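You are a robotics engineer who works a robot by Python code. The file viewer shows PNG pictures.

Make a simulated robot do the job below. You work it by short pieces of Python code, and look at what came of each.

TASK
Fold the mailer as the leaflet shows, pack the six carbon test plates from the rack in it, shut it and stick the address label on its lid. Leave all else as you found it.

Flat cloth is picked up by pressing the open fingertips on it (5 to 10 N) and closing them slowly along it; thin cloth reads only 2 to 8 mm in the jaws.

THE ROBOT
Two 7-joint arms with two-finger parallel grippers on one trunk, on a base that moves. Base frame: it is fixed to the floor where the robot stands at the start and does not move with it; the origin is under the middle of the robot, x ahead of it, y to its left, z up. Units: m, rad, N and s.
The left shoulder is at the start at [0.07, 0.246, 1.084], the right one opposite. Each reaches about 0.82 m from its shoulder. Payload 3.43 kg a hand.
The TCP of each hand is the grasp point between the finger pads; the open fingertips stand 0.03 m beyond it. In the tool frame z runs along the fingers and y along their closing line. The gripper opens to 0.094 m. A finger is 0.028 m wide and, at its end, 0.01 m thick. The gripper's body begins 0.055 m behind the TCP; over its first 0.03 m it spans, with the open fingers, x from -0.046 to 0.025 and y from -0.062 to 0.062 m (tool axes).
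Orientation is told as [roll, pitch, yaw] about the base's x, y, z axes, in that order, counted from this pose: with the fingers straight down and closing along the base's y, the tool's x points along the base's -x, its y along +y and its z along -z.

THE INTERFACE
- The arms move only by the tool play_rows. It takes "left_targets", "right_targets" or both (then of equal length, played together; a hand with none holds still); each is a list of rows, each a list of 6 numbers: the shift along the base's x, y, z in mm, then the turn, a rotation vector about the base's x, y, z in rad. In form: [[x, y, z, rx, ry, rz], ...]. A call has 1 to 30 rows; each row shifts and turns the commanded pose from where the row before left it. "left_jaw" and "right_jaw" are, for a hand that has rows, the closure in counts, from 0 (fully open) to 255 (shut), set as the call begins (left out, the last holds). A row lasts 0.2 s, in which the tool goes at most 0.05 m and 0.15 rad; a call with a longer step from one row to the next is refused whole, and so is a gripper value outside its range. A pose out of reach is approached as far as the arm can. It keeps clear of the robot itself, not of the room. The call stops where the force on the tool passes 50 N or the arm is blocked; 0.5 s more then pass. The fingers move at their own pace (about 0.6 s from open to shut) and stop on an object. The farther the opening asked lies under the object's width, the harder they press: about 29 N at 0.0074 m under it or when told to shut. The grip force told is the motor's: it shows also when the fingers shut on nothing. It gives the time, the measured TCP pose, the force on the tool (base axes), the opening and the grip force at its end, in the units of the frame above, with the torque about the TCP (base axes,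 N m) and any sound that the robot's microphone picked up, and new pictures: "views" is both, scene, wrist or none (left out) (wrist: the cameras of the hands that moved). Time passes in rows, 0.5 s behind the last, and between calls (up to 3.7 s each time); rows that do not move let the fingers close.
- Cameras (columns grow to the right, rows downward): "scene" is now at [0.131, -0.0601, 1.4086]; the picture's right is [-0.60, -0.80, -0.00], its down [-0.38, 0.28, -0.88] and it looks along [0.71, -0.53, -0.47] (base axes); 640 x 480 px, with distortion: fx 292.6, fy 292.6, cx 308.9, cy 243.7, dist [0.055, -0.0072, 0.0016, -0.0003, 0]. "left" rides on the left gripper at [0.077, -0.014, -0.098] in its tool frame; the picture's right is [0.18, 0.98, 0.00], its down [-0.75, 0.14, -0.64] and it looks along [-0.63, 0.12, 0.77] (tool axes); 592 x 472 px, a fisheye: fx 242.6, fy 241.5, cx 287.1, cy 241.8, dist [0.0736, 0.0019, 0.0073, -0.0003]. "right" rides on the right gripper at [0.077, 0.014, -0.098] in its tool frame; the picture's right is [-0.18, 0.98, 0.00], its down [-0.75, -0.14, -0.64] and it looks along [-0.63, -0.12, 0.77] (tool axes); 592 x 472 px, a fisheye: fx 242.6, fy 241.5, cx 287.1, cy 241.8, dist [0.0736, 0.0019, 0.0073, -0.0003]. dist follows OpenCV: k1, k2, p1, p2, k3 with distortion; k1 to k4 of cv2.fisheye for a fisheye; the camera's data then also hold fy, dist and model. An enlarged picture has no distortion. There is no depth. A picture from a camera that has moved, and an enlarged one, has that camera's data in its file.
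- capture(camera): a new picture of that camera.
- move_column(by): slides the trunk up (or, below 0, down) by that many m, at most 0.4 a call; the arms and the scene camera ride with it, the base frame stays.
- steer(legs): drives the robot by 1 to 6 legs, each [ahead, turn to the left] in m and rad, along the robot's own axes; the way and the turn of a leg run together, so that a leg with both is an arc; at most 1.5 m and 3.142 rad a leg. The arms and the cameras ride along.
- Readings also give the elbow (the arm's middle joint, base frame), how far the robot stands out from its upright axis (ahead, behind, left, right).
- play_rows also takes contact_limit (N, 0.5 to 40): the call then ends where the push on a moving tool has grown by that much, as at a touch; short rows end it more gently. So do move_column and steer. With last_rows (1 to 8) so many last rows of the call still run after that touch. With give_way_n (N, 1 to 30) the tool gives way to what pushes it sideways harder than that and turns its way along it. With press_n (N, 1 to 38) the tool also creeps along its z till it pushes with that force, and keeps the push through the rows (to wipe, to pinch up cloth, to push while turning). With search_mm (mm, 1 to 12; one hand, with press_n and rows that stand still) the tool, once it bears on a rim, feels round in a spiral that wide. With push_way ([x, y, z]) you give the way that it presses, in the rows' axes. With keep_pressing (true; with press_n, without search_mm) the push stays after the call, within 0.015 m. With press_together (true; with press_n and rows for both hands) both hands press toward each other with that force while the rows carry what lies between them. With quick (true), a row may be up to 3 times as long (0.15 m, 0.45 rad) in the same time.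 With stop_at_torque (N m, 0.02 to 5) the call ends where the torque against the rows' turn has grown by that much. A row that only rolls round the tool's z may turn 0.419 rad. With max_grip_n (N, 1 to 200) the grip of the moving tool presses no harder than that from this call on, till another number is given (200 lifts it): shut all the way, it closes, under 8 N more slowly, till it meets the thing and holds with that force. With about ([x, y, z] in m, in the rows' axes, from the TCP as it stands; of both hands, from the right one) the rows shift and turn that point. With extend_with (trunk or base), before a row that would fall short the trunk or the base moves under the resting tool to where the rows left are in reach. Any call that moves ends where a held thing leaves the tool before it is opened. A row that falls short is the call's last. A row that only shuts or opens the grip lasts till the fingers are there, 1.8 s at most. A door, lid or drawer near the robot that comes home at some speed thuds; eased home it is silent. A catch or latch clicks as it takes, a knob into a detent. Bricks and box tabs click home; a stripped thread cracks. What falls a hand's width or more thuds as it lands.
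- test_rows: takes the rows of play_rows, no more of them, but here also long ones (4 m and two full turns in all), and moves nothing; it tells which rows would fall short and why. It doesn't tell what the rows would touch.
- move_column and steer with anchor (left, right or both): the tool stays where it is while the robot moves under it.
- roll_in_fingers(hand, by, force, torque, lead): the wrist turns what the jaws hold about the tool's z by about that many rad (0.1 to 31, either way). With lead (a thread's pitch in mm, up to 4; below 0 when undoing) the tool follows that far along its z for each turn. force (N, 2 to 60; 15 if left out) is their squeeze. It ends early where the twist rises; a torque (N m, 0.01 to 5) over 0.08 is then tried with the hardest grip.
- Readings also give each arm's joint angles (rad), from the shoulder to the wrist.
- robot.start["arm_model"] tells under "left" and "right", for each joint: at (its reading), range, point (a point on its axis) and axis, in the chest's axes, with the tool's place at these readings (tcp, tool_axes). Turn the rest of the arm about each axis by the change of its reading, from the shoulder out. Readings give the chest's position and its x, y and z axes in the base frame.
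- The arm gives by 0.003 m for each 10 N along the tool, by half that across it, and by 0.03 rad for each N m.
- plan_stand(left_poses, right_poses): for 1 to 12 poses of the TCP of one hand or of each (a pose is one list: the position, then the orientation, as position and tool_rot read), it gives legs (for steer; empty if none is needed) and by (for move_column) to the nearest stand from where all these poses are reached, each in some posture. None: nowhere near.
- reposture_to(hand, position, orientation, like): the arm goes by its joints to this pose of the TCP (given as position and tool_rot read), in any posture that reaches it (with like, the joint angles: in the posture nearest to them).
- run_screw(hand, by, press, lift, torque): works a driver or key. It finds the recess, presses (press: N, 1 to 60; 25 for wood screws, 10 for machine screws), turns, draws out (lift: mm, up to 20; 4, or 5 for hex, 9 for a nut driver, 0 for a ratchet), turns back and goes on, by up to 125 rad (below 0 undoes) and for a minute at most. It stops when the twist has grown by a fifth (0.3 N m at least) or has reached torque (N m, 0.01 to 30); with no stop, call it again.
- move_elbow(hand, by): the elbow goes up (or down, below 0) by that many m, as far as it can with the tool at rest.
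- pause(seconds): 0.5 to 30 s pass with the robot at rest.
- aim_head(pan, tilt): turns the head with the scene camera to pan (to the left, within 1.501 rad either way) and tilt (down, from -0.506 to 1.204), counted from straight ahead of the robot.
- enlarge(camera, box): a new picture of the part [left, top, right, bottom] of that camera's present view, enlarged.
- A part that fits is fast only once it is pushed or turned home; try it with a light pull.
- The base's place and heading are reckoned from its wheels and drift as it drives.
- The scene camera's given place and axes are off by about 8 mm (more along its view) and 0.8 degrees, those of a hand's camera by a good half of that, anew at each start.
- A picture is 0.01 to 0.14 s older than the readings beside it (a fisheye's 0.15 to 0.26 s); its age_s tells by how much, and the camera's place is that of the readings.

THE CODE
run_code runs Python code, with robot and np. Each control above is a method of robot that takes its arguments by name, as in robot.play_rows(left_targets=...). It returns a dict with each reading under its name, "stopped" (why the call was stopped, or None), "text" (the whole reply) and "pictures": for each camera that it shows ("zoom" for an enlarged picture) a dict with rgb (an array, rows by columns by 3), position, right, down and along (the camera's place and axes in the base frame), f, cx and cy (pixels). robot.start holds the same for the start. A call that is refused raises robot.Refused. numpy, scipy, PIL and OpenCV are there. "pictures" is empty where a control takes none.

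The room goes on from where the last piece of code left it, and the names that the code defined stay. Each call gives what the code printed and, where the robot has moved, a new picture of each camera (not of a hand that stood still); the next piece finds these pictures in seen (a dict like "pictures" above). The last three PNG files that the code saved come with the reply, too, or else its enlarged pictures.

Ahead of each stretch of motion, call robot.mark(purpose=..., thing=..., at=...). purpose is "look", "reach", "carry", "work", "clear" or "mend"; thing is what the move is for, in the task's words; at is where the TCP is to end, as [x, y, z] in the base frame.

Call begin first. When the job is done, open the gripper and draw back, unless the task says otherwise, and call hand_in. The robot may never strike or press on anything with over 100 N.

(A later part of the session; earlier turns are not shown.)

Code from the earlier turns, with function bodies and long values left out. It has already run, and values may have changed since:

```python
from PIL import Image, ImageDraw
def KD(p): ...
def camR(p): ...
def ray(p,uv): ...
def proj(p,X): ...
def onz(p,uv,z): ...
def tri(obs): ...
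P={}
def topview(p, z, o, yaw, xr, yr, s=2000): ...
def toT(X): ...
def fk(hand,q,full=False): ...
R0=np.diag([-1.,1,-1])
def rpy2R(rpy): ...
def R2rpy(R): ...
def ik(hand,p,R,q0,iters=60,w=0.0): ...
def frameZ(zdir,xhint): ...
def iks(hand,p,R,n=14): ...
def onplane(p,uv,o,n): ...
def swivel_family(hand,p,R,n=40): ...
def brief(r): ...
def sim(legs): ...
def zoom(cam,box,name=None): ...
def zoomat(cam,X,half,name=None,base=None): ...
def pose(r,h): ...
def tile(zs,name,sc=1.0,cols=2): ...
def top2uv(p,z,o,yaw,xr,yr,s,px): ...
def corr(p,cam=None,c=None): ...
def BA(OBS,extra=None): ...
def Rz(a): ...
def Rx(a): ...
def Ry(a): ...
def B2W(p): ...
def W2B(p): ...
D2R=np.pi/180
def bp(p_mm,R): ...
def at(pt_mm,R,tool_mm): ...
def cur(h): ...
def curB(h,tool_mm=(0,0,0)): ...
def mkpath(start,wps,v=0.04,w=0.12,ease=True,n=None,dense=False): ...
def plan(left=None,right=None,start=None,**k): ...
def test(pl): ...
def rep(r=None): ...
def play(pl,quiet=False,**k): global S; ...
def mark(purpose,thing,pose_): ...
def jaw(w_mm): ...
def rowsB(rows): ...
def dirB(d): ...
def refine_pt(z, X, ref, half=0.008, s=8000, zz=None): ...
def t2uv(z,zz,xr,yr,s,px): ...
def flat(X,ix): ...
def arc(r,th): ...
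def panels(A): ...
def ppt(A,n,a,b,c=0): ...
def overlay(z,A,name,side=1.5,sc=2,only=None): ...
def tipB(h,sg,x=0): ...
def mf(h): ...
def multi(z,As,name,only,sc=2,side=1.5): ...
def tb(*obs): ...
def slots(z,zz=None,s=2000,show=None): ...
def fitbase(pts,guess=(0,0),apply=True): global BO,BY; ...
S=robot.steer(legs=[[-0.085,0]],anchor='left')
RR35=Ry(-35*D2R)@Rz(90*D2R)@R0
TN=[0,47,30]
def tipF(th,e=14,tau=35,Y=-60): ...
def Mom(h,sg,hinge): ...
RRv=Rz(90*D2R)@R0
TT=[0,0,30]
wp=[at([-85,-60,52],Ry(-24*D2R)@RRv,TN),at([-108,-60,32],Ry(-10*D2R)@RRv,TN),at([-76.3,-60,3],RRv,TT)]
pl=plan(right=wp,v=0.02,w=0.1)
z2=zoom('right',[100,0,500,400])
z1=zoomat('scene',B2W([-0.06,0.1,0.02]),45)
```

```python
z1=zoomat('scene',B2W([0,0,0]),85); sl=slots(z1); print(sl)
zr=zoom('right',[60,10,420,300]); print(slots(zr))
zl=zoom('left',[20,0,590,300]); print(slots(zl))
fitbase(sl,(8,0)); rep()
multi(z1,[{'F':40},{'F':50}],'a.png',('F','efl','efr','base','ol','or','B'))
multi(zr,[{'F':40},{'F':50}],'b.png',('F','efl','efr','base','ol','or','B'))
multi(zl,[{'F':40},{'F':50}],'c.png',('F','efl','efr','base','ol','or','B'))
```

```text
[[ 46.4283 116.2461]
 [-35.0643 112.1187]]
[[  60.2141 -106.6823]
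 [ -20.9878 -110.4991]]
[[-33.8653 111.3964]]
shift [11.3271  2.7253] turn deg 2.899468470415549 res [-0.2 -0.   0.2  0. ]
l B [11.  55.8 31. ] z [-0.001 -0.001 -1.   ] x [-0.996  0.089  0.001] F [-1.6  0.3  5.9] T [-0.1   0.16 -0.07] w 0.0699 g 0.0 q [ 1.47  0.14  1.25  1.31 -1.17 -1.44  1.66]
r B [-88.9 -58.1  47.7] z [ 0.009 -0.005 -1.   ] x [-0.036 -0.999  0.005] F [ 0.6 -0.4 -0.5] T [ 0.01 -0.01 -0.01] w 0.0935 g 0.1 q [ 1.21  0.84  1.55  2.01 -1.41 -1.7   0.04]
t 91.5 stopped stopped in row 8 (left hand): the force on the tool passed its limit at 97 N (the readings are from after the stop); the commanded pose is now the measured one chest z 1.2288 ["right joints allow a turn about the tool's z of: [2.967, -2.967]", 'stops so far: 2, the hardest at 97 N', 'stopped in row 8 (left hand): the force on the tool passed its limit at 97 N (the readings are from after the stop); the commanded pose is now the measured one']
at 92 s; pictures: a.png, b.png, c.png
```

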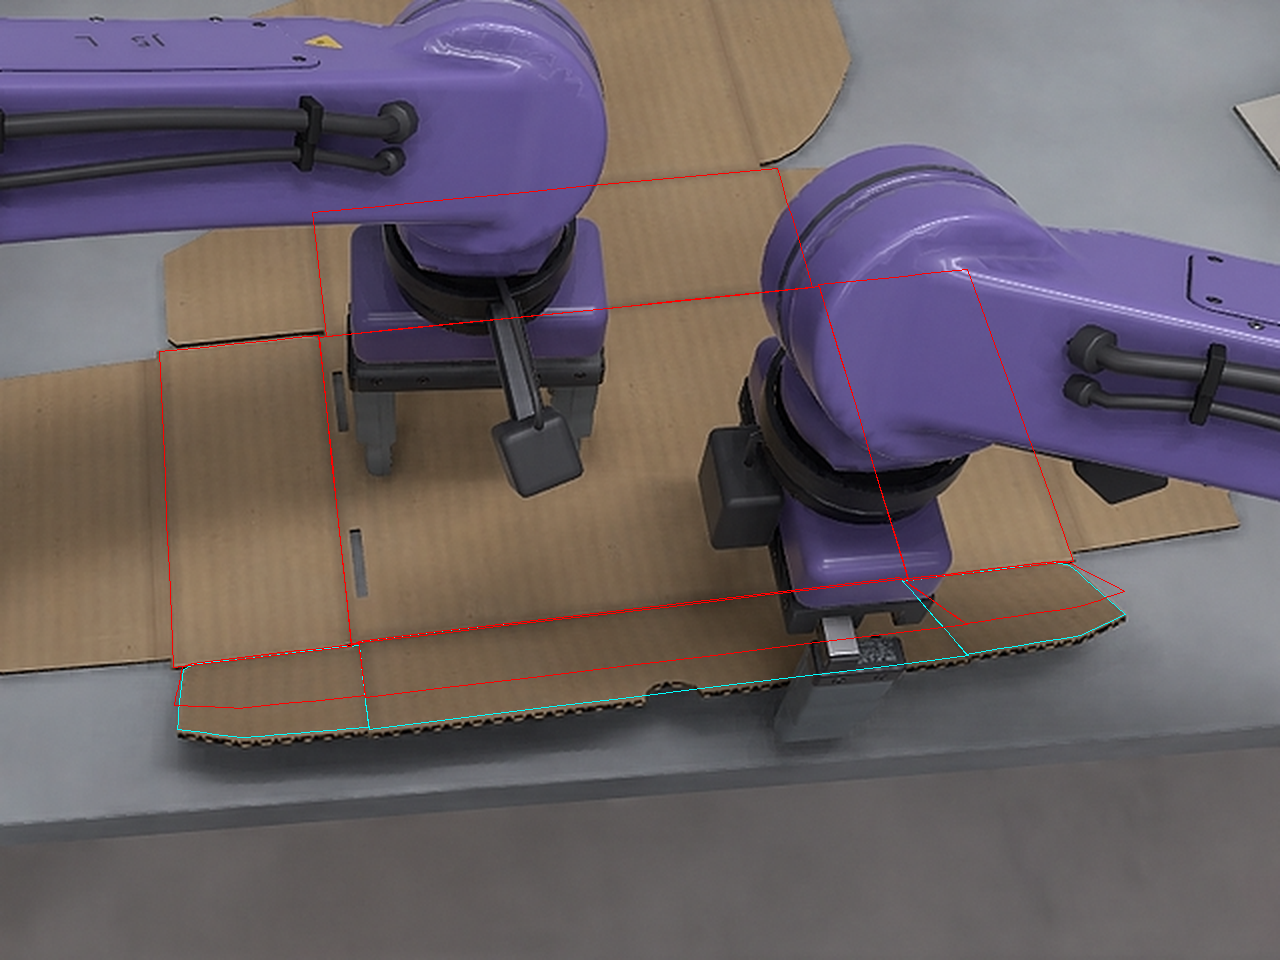

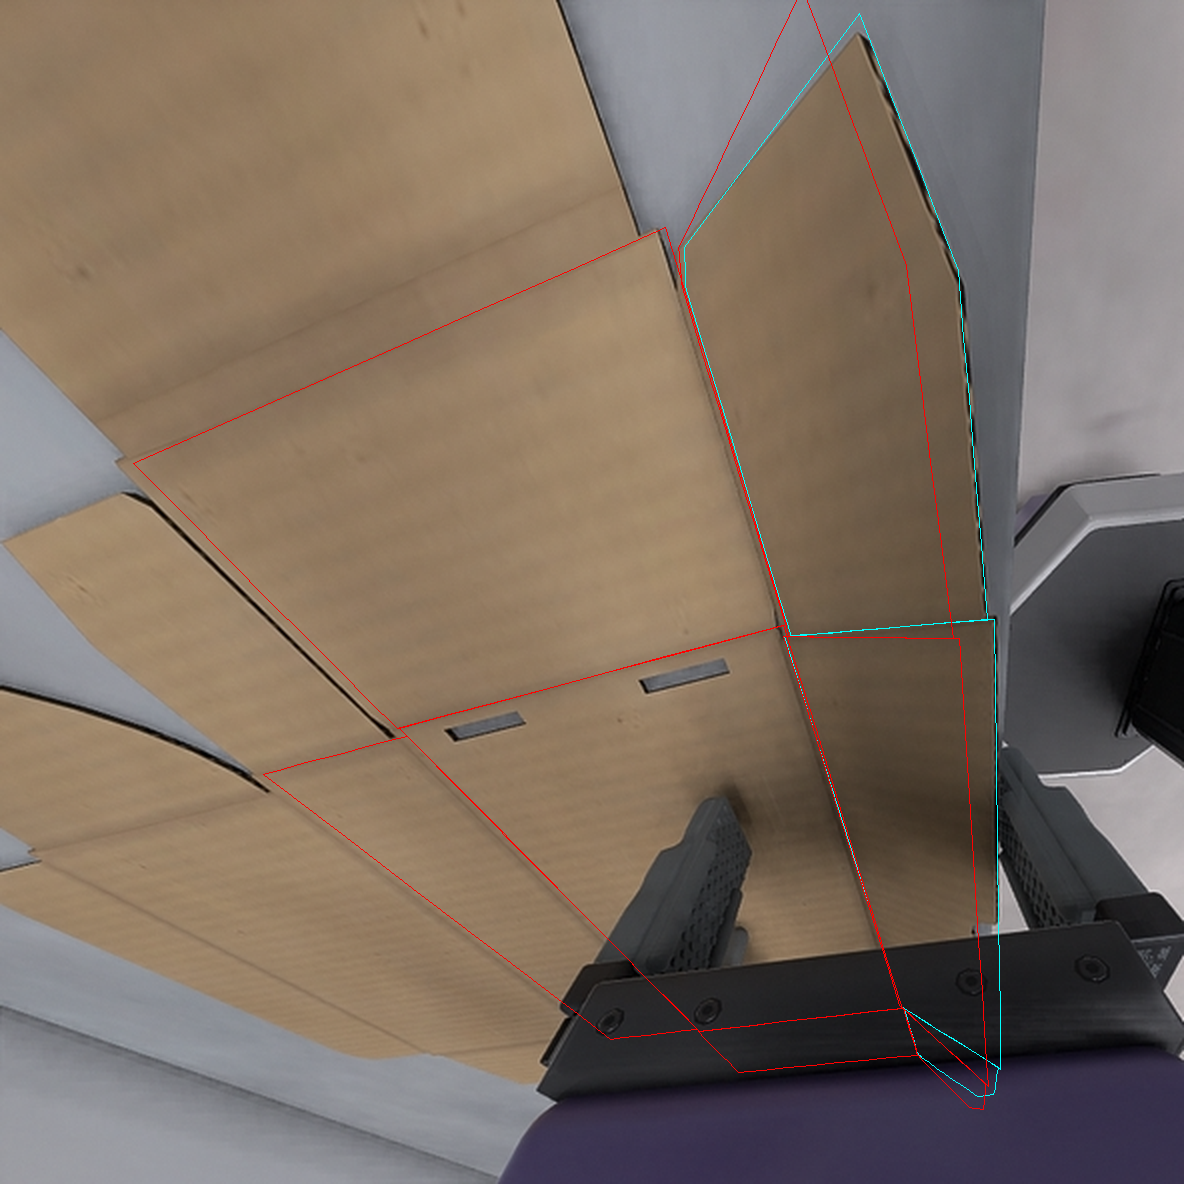

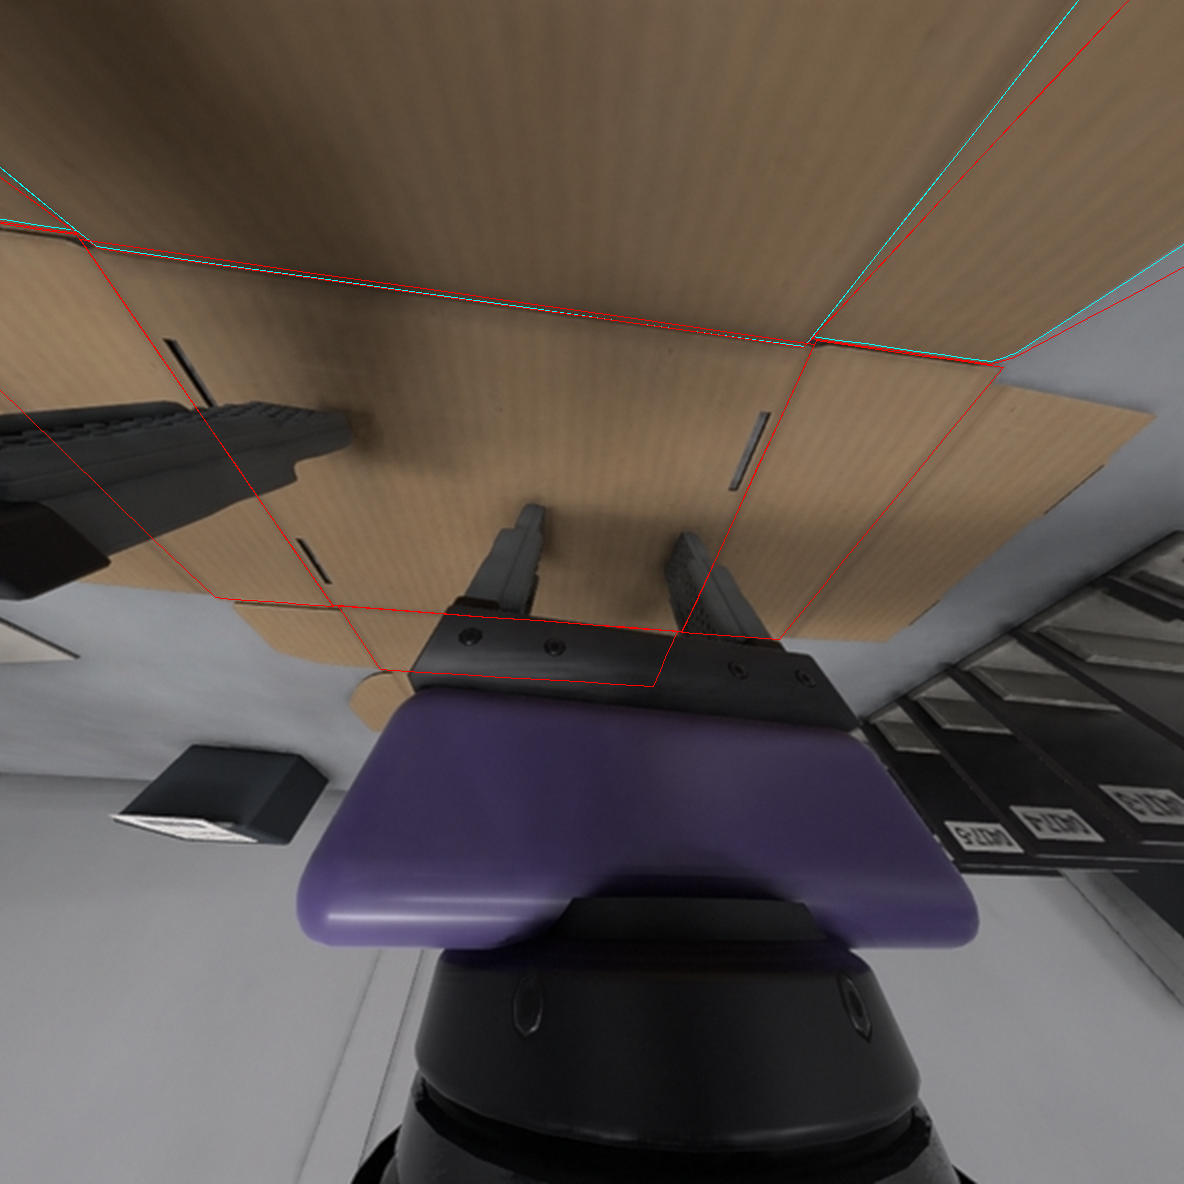

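```python
mark('work','hold the mailer base',cur('left'))
play({'left_targets':[[0]*6]*4},press_n=15,keep_pressing=True,quiet=True); print(mf('left'))
def Mom2(th,h='right',sg=1,e=14,tau=35):
    p=tipB(h,sg); F=-mf(h); c=np.array([p[0],p[2]])
    return ((c[1]+1.5)*F[0]-(c[0]+76.3)*F[2])/1000, np.degrees(np.arctan2(c[1]+1.5,-(c[0]+76.3)))+1.5
def fwall(angs,v=0.01,hold=3,**k):
    wp=[at(tipF(a),RR35,TN) for a in angs]
    pl=plan(right=wp,v=v,w=0.08,ease=False); pl['right_targets']+=[[0]*6]*hold
    play(pl,quiet=True,**k); print(angs[-1],np.round(tipB('right',1),1),mf('right'),np.round(Mom2(0),3),'L',mf('left'),S['stopped'])
mark('work','mailer front wall',at(tipF(150),RR35,TN))
fwall([52,65,78,90])
if not S['stopped']: fwall([100,110,120])
```

```text
[-0.25  2.22 12.04]
90 [-77.1 -59.3  58.2] [-2.88 -0.91 -0.58] [ 0.172 90.776] L [ 0.08  2.56 15.88] None
120 [-48.8 -59.3  49.7] [-3.47 -0.76  0.96] [  0.204 119.778] L [ 0.34  1.91 15.5 ] None
at 97 s; pictures: scene, right
```

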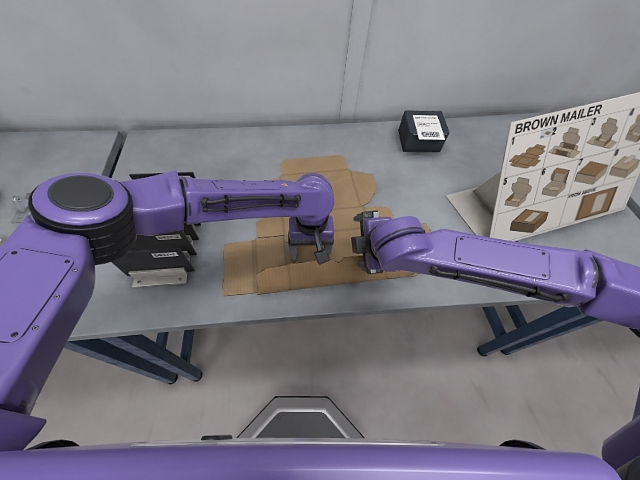

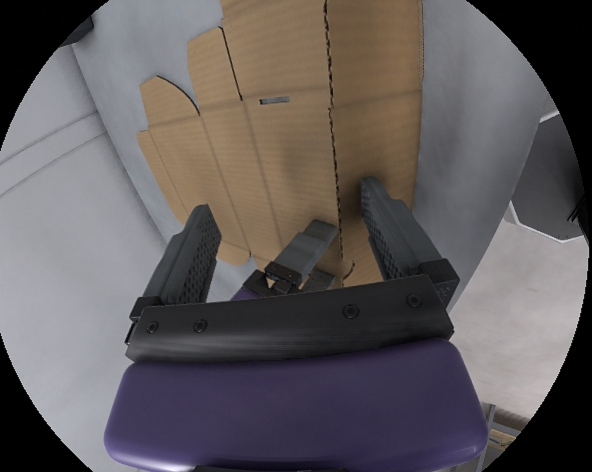

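```python
fwall([130,140,148,155],v=0.008,hold=4,contact_limit=8)
zr=zoom('right',[150,20,450,320]); multi(zr,[{'F':150},{'F':160}],'b.png',('F','efl','efr','base','or'),sc=1)
if not S['stopped']:
    fwall([145,132,120],hold=4)
    fwall([110,100],hold=4)
zr=zoom('right',[150,20,450,320]); multi(zr,[{'F':100},{'F':110}],'c.png',('F','efl','efr','base','or'),sc=1)
```

```text
155 [-33.7 -58.4  38.3] [-3.94  1.5   2.2 ] [  0.25  138.501] L [ 2.29  1.47 14.1 ] stopped in row 5 (right hand): the force on the tool changed by as much as was asked; the commanded pose now lies on the row's line, as far along as the tool got
at 99 s; pictures: scene, right, b.png, c.png
```

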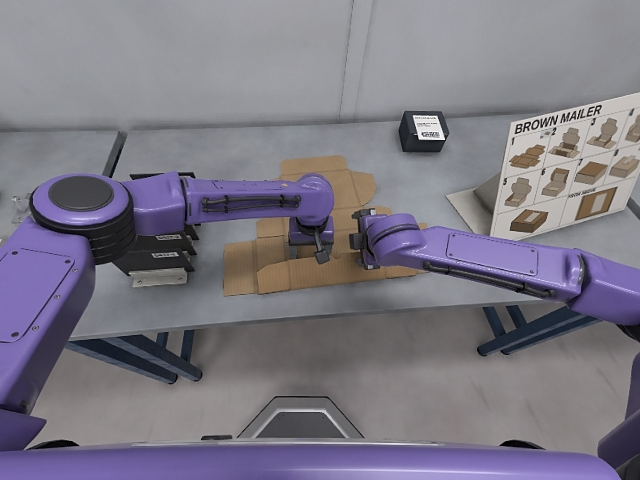

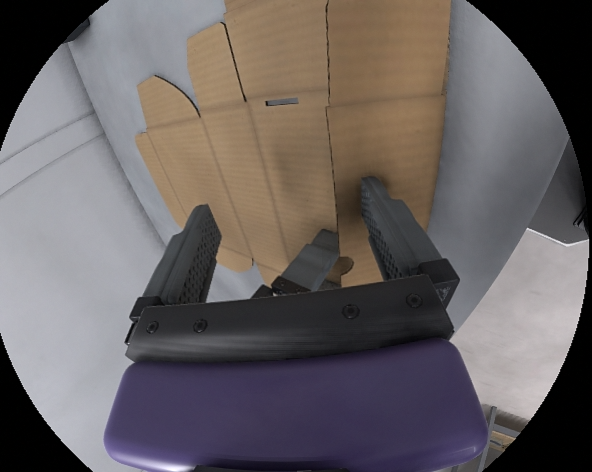

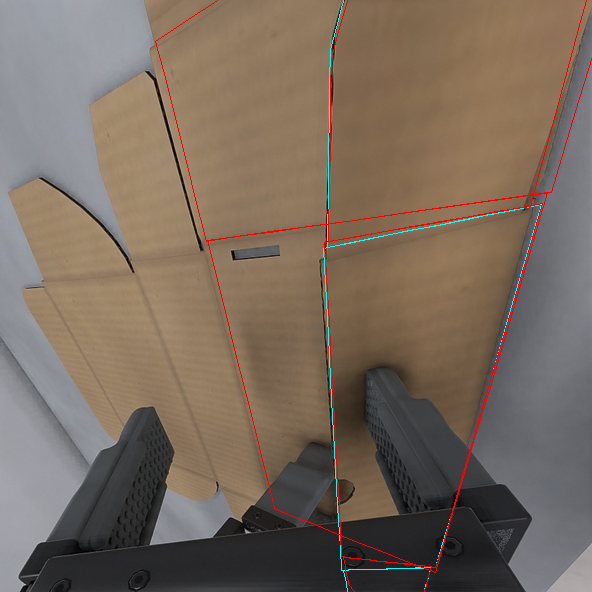

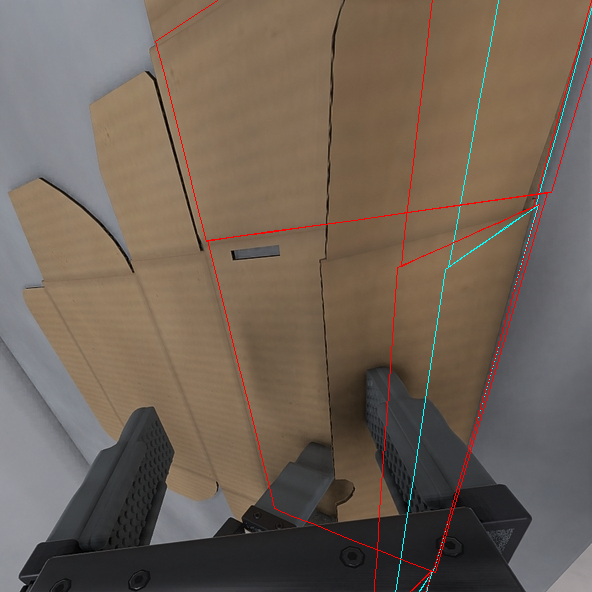

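```python
z1=zoomat('scene',B2W([-0.04,0.1,0.02]),45); multi(z1,[{'F':135},{'F':140},{'F':145}],'a.png',('F','efl','base','ol'))
fwall([130,120],hold=4)
fwall([110,100],hold=4)
fwall([90,80],hold=4)
zr=zoom('right',[150,20,450,320]); multi(zr,[{'F':80},{'F':90}],'c.png',('F','efl','efr','base','or'),sc=1)
```

```text
120 [-46.6 -61.9  49.7] [-1.83  0.98  1.04] [  0.125 121.665] L [ 0.75  1.1  15.43] None
100 [-67.2 -59.8  58.1] [-1.   -0.27  0.11] [  0.061 100.163] L [ 0.26  1.82 15.62] None
80 [-86.4 -59.   54.6] [-0.43 -0.33 -0.13] [ 0.025 81.32 ] L [-0.27  1.85 15.74] None
at 104 s; pictures: scene, right, a.png, c.png
```

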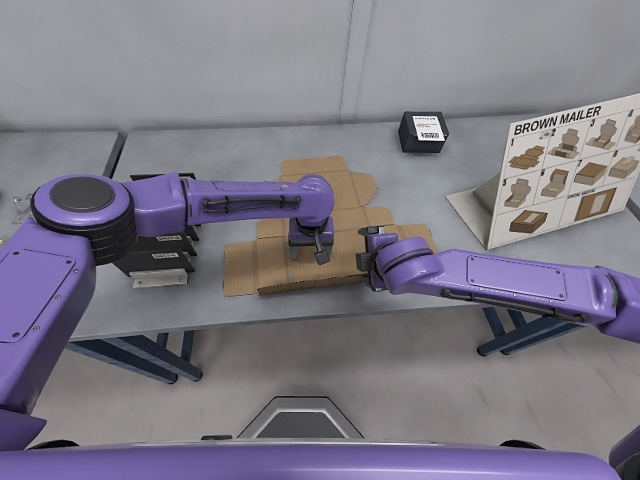

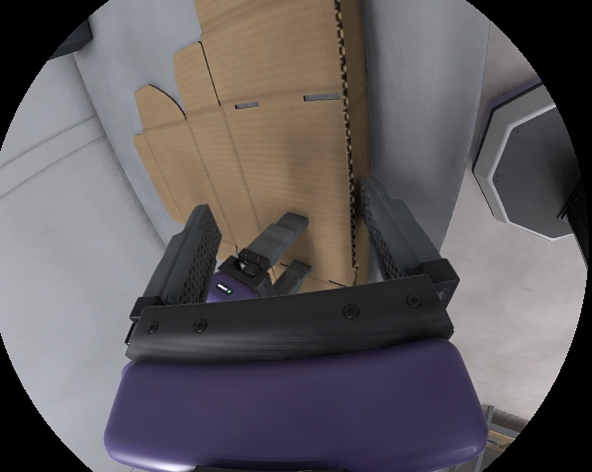

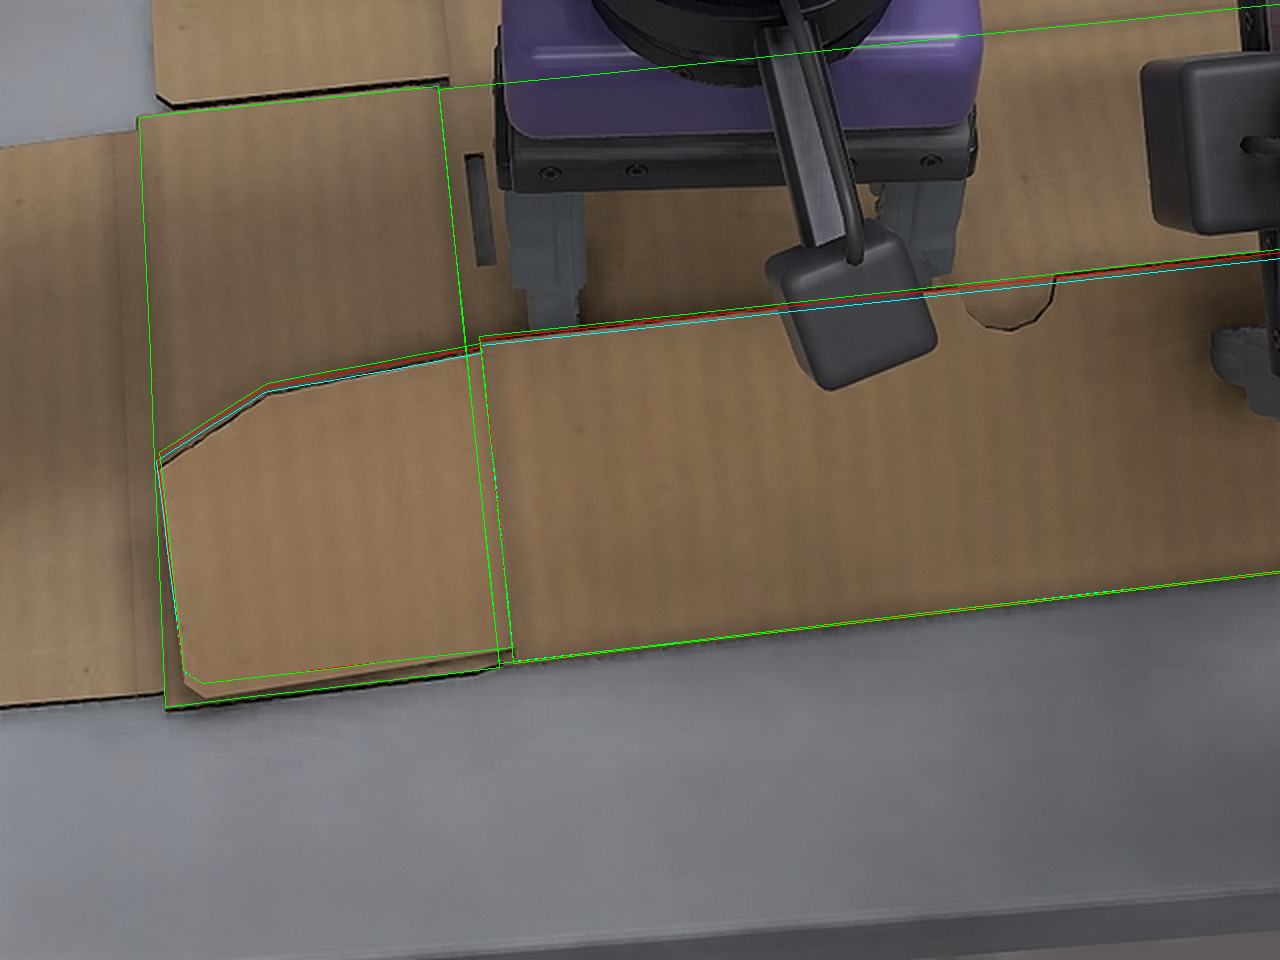

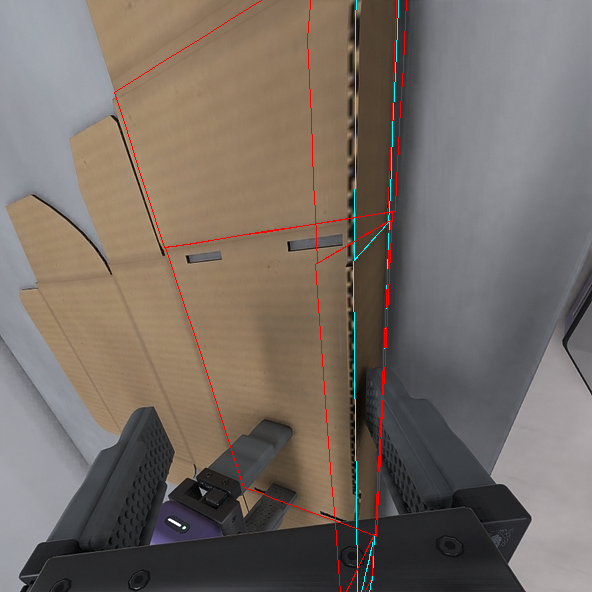

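```python
fwall([92,104,116,128,137],hold=3)
for s_ in (1,3,8,18):
    S=robot.pause(seconds=s_); print(S['time_s'],np.round(tipB('right',1),1),mf('right'),np.round(Mom2(0),3),mf('left'))
```

```text
137 [-35.2 -60.4  40.8] [-0.96 -0.35  2.85] [  0.158 135.66 ] L [ 0.37  1.29 15.46] None
106.7 [-35.1 -60.4  40.8] [-1.6  -0.32  3.21] [  0.2   135.727] [ 0.41  1.28 15.33]
109.7 [-35.1 -60.4  40.8] [-1.48 -0.47  3.11] [  0.191 135.737] [ 0.4   1.56 15.2 ]
117.7 [-35.1 -60.4  40.8] [-1.38 -0.59  2.96] [  0.181 135.746] [ 0.32  1.59 15.21]
135.7 [-35.1 -60.4  40.7] [-1.46 -0.59  2.93] [  0.183 135.814] [ 0.43  1.4  15.16]
at 136 s; pictures: scene, right
```

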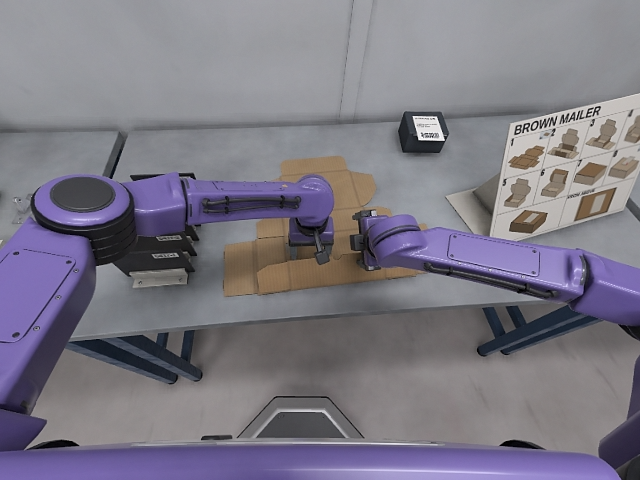

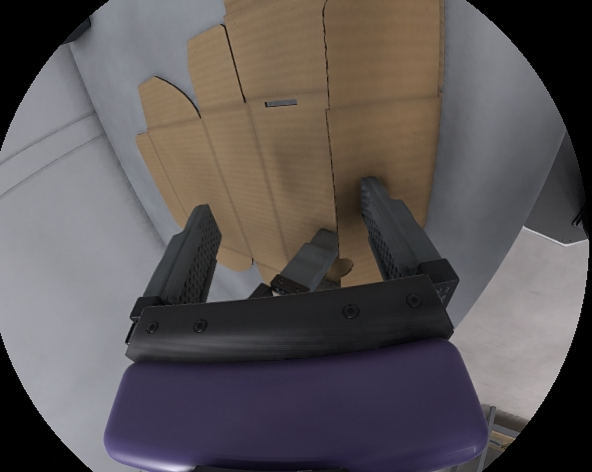

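```python
for k in range(3):
    th=Mom2(0)[1]*D2R
    play({'right_targets':rowsB([[2.2*np.sin(th),0,2.2*np.cos(th),0,0,0]]+[[0]*6]*3)},quiet=True)
    print(np.round(tipB('right',1),1),mf('right'),np.round(Mom2(0),3),mf('left'))
    if Mom2(0)[0]>0.5: break
zl=zoom('left',[20,0,590,300]); multi(zl,[{'F':135},{'F':140},{'F':145}],'c.png',('F','efl','efr','base'))
```

```text
[-34.8 -61.2  38.5] [-3.37  0.1   3.17] [  0.266 137.612] [ 1.36  1.1  14.95]
[-32.7 -60.4  38.5] [-3.98  0.33  5.05] [  0.379 138.95 ] [ 1.61  0.76 14.42]
[-31.3 -61.2  36.7] [-4.54  0.2   5.83] [  0.436 141.14 ] [ 1.81  0.92 15.02]
at 138 s; pictures: scene, right, c.png
```

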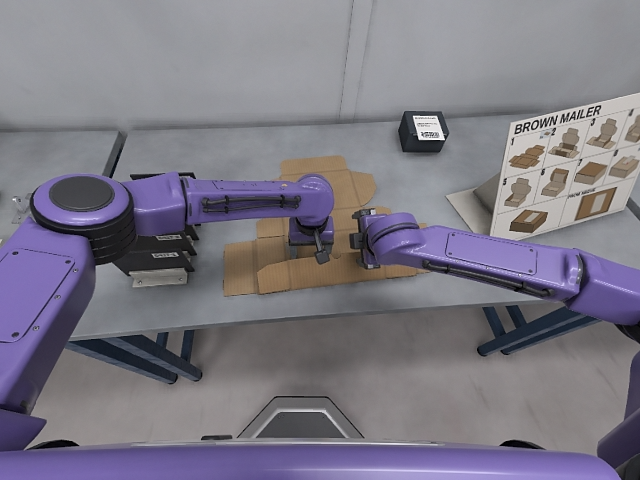

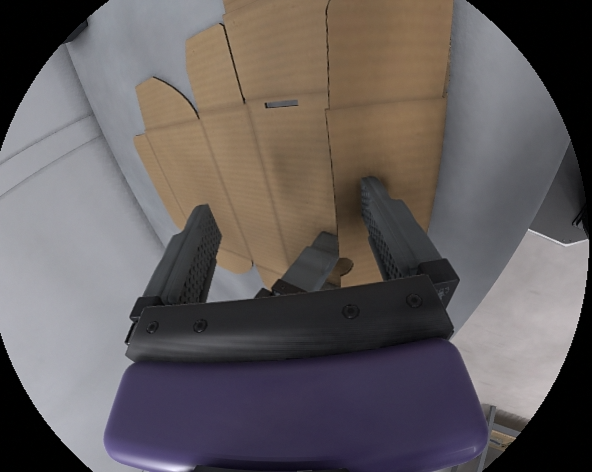

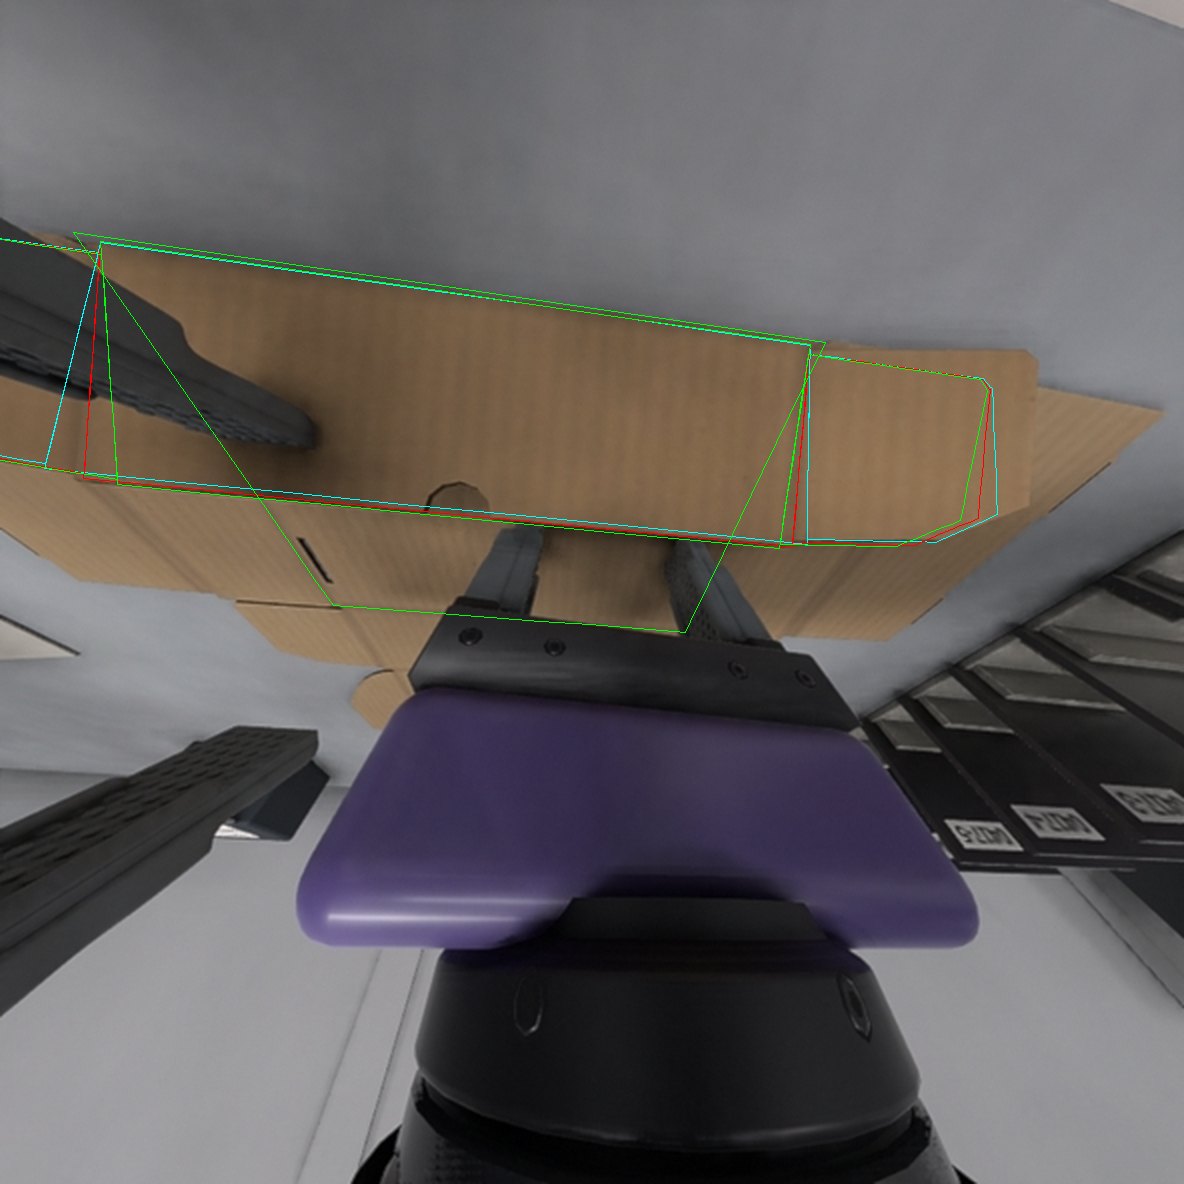

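```python
for k in range(4):
    th=(Mom2(0)[1]+2)*D2R
    st=[2.0*np.sin(th),0,2.0*np.cos(th),0,0,0]
    play({'right_targets':rowsB([st,st]+[[0]*6]*2)},quiet=True)
    print(np.round(tipB('right',1),1),mf('right'),np.round(Mom2(0),3),mf('left'))
    if Mom2(0)[0]>0.75 or Mom2(0)[1]>155: break
zl=zoom('left',[20,0,590,300]); multi(zl,[{'F':145},{'F':150},{'F':155}],'c.png',('F','efl','efr','base'))
```

```text
[-31.1 -60.7  36.4] [-5.91 -2.81  7.76] [  0.575 141.491] [ 2.37  1.36 13.86]
[-29.  -60.6  32.4] [-6.72 -2.48 10.45] [  0.722 145.874] [ 2.32  1.26 14.34]
[-27.3 -61.1  30.9] [-7.28 -2.05 13.22] [  0.883 148.055] [ 2.83  1.22 15.74]
at 141 s; pictures: scene, right, c.png
```

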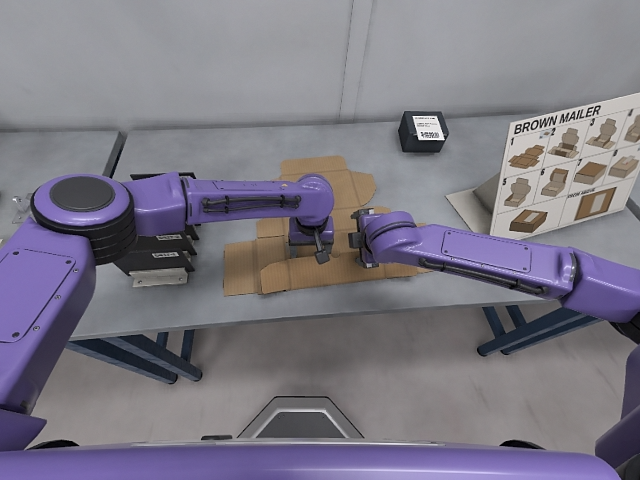

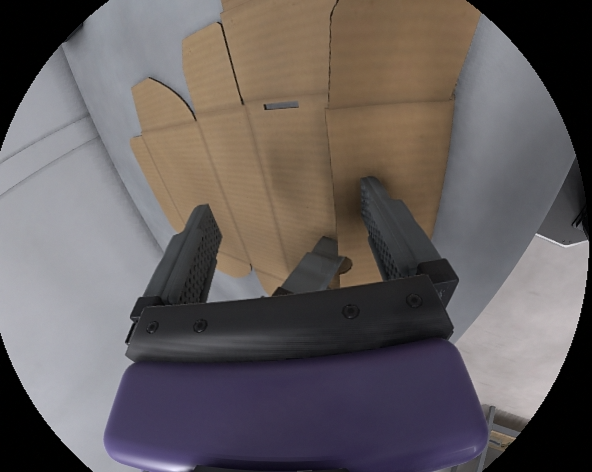

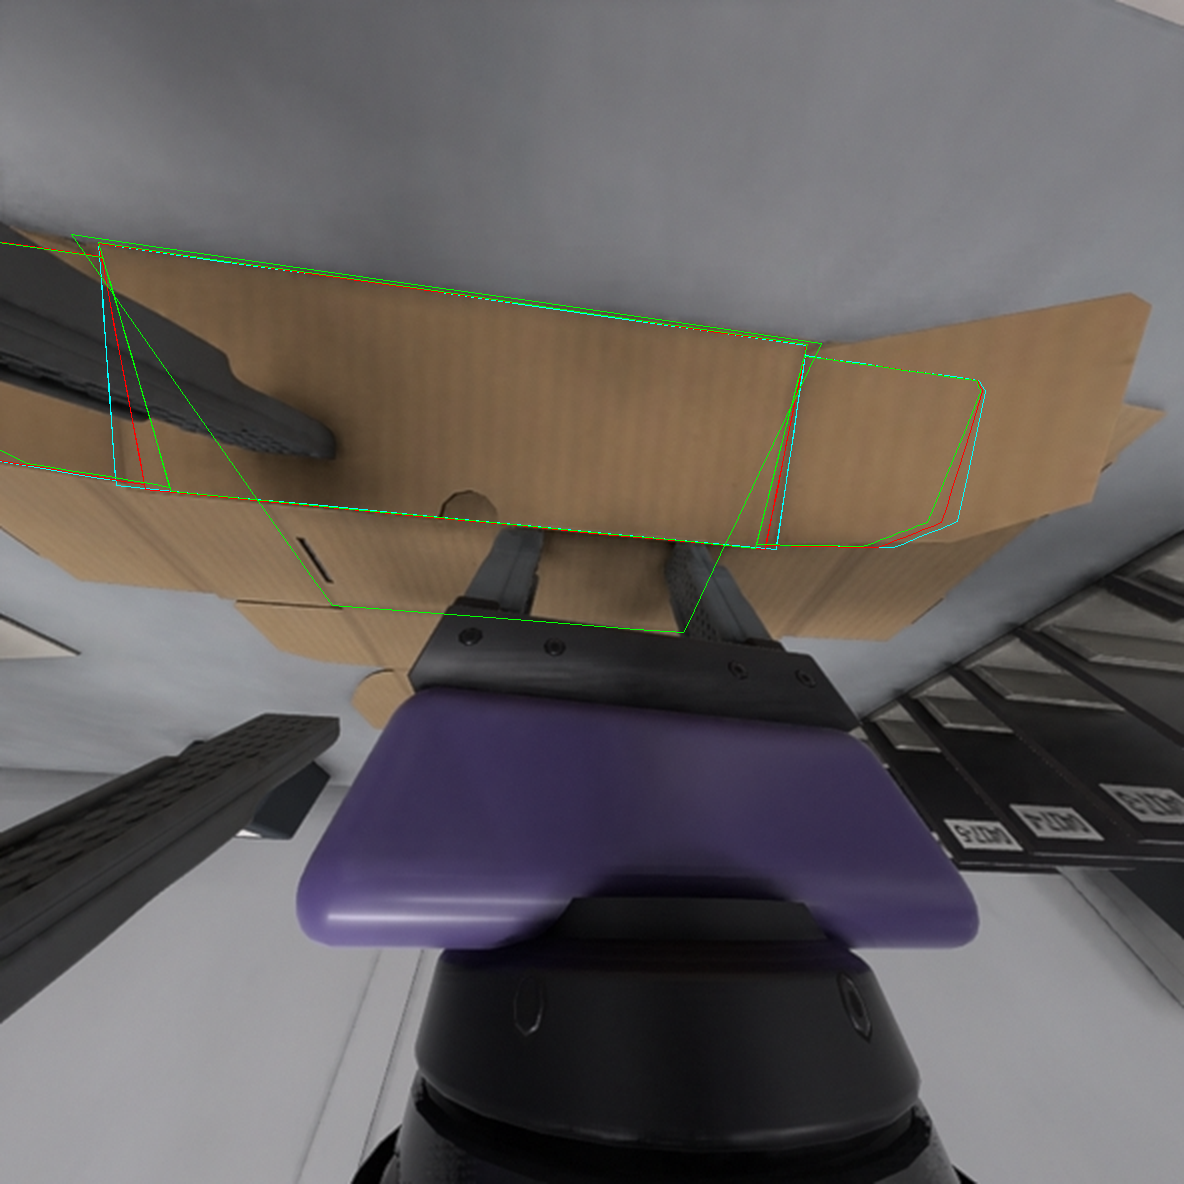

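```python
mark('clear','mailer front wall',at(tipF(76),RR35,TN))
fwall([138,125,110,95,84,74],v=0.012,hold=1)
zr=zoom('right',[200,0,450,250]); multi(zr,[{'F':80},{'F':85}],'c.png',('F','efl','efr','base','or'),sc=2)
z1=zoomat('scene',B2W([-0.02,0.0,0.0]),85); print(slots(z1)); multi(z1,[{'F':80},{'F':85}],'a.png',('F','efl','efr','base','ol'))
```

```text
74 [-89.  -59.1  49.1] [-0.36  0.94  0.2 ] [ 0.016 77.421] L [-1.18  1.64 16.  ] None
[[ 41.2621 111.3783]]
at 143 s; pictures: scene, right, c.png, a.png
```

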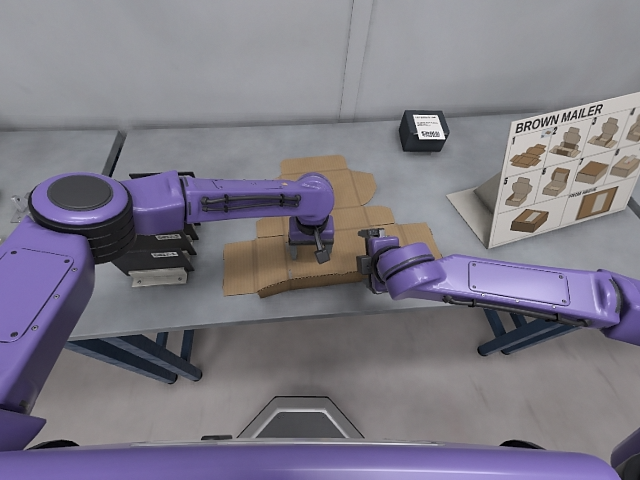

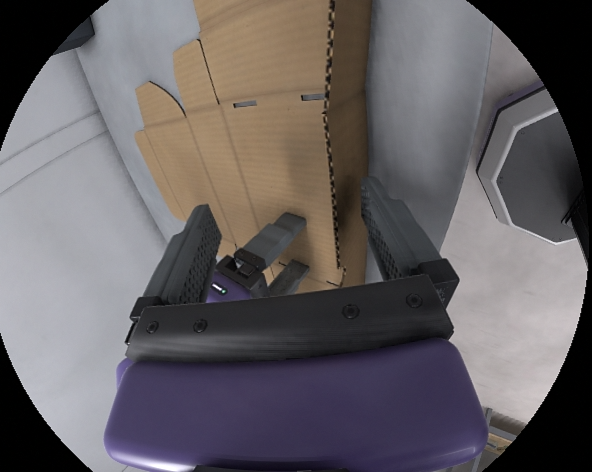

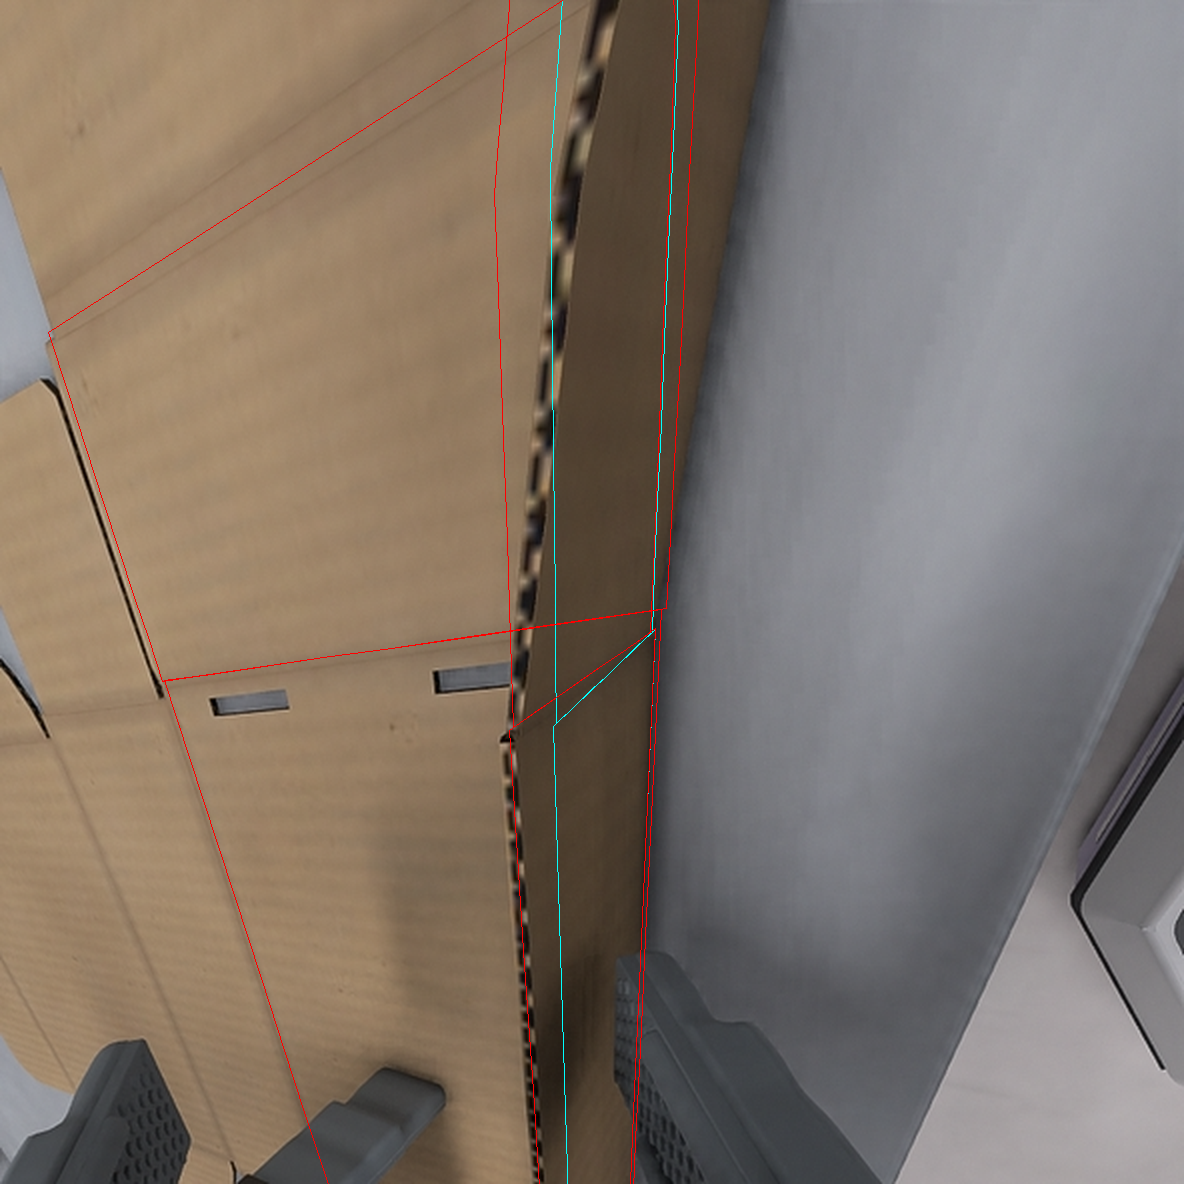

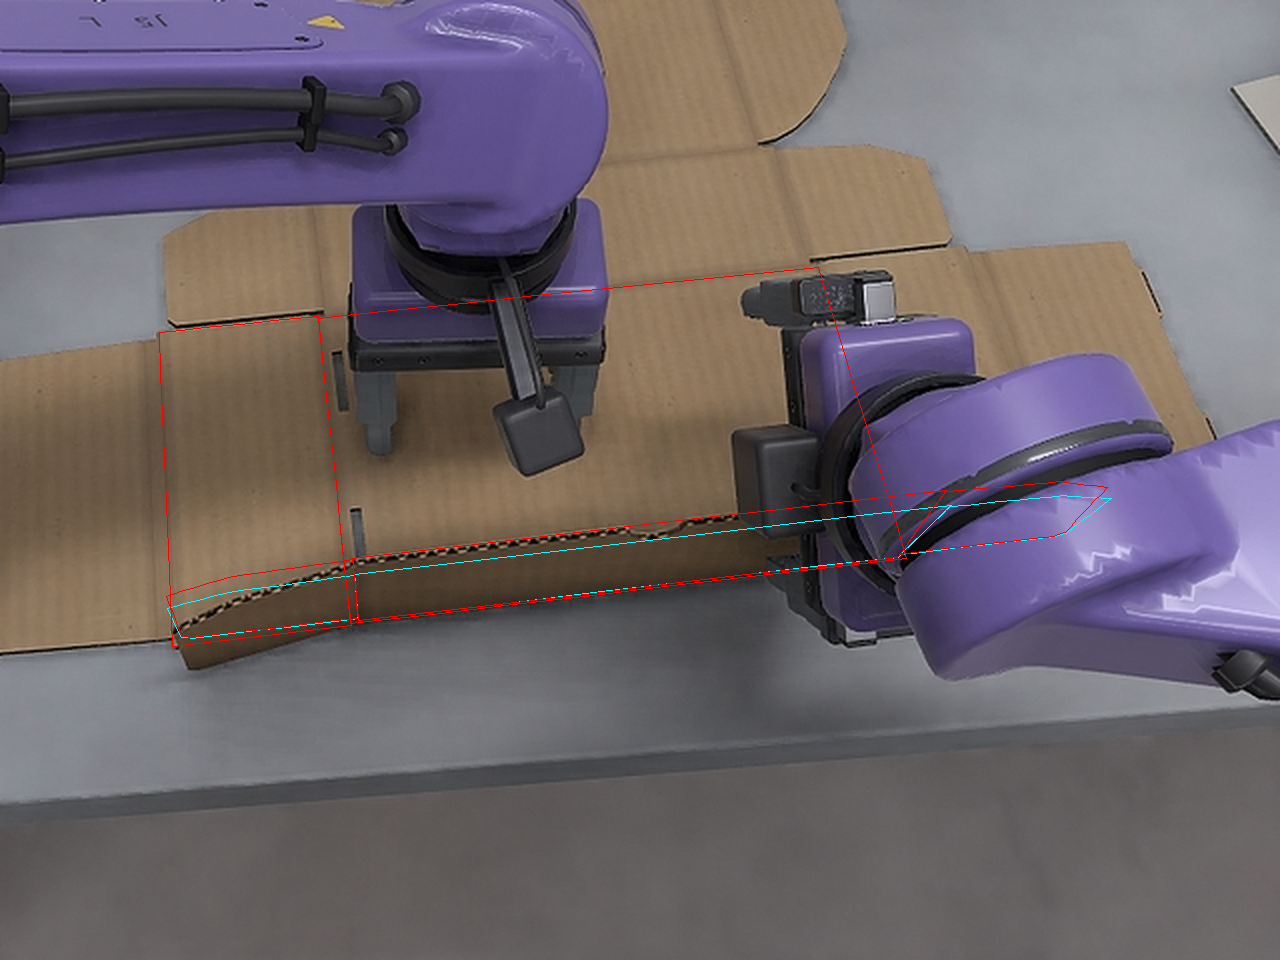

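```python
A={'F':85,'efl':-10,'efr':-10}
sc=robot.capture(camera='scene')['pictures']['scene']; sc['cam']='scene'
zlf=zoom('scene',[435,85,640,260]); Image.fromarray(zlf['rgb']).resize((1280,960)).save('a.png')
zlab=zoom('scene',[390,100,460,160]); P['s6lab']=zlab; Image.fromarray(zlab['rgb']).resize((1280,960)).save('b.png')
tile([P['s4lab'],P['l4lab']],'c.png',1.5)
```

```text
at 143 s; pictures: a.png, b.png, c.png
```

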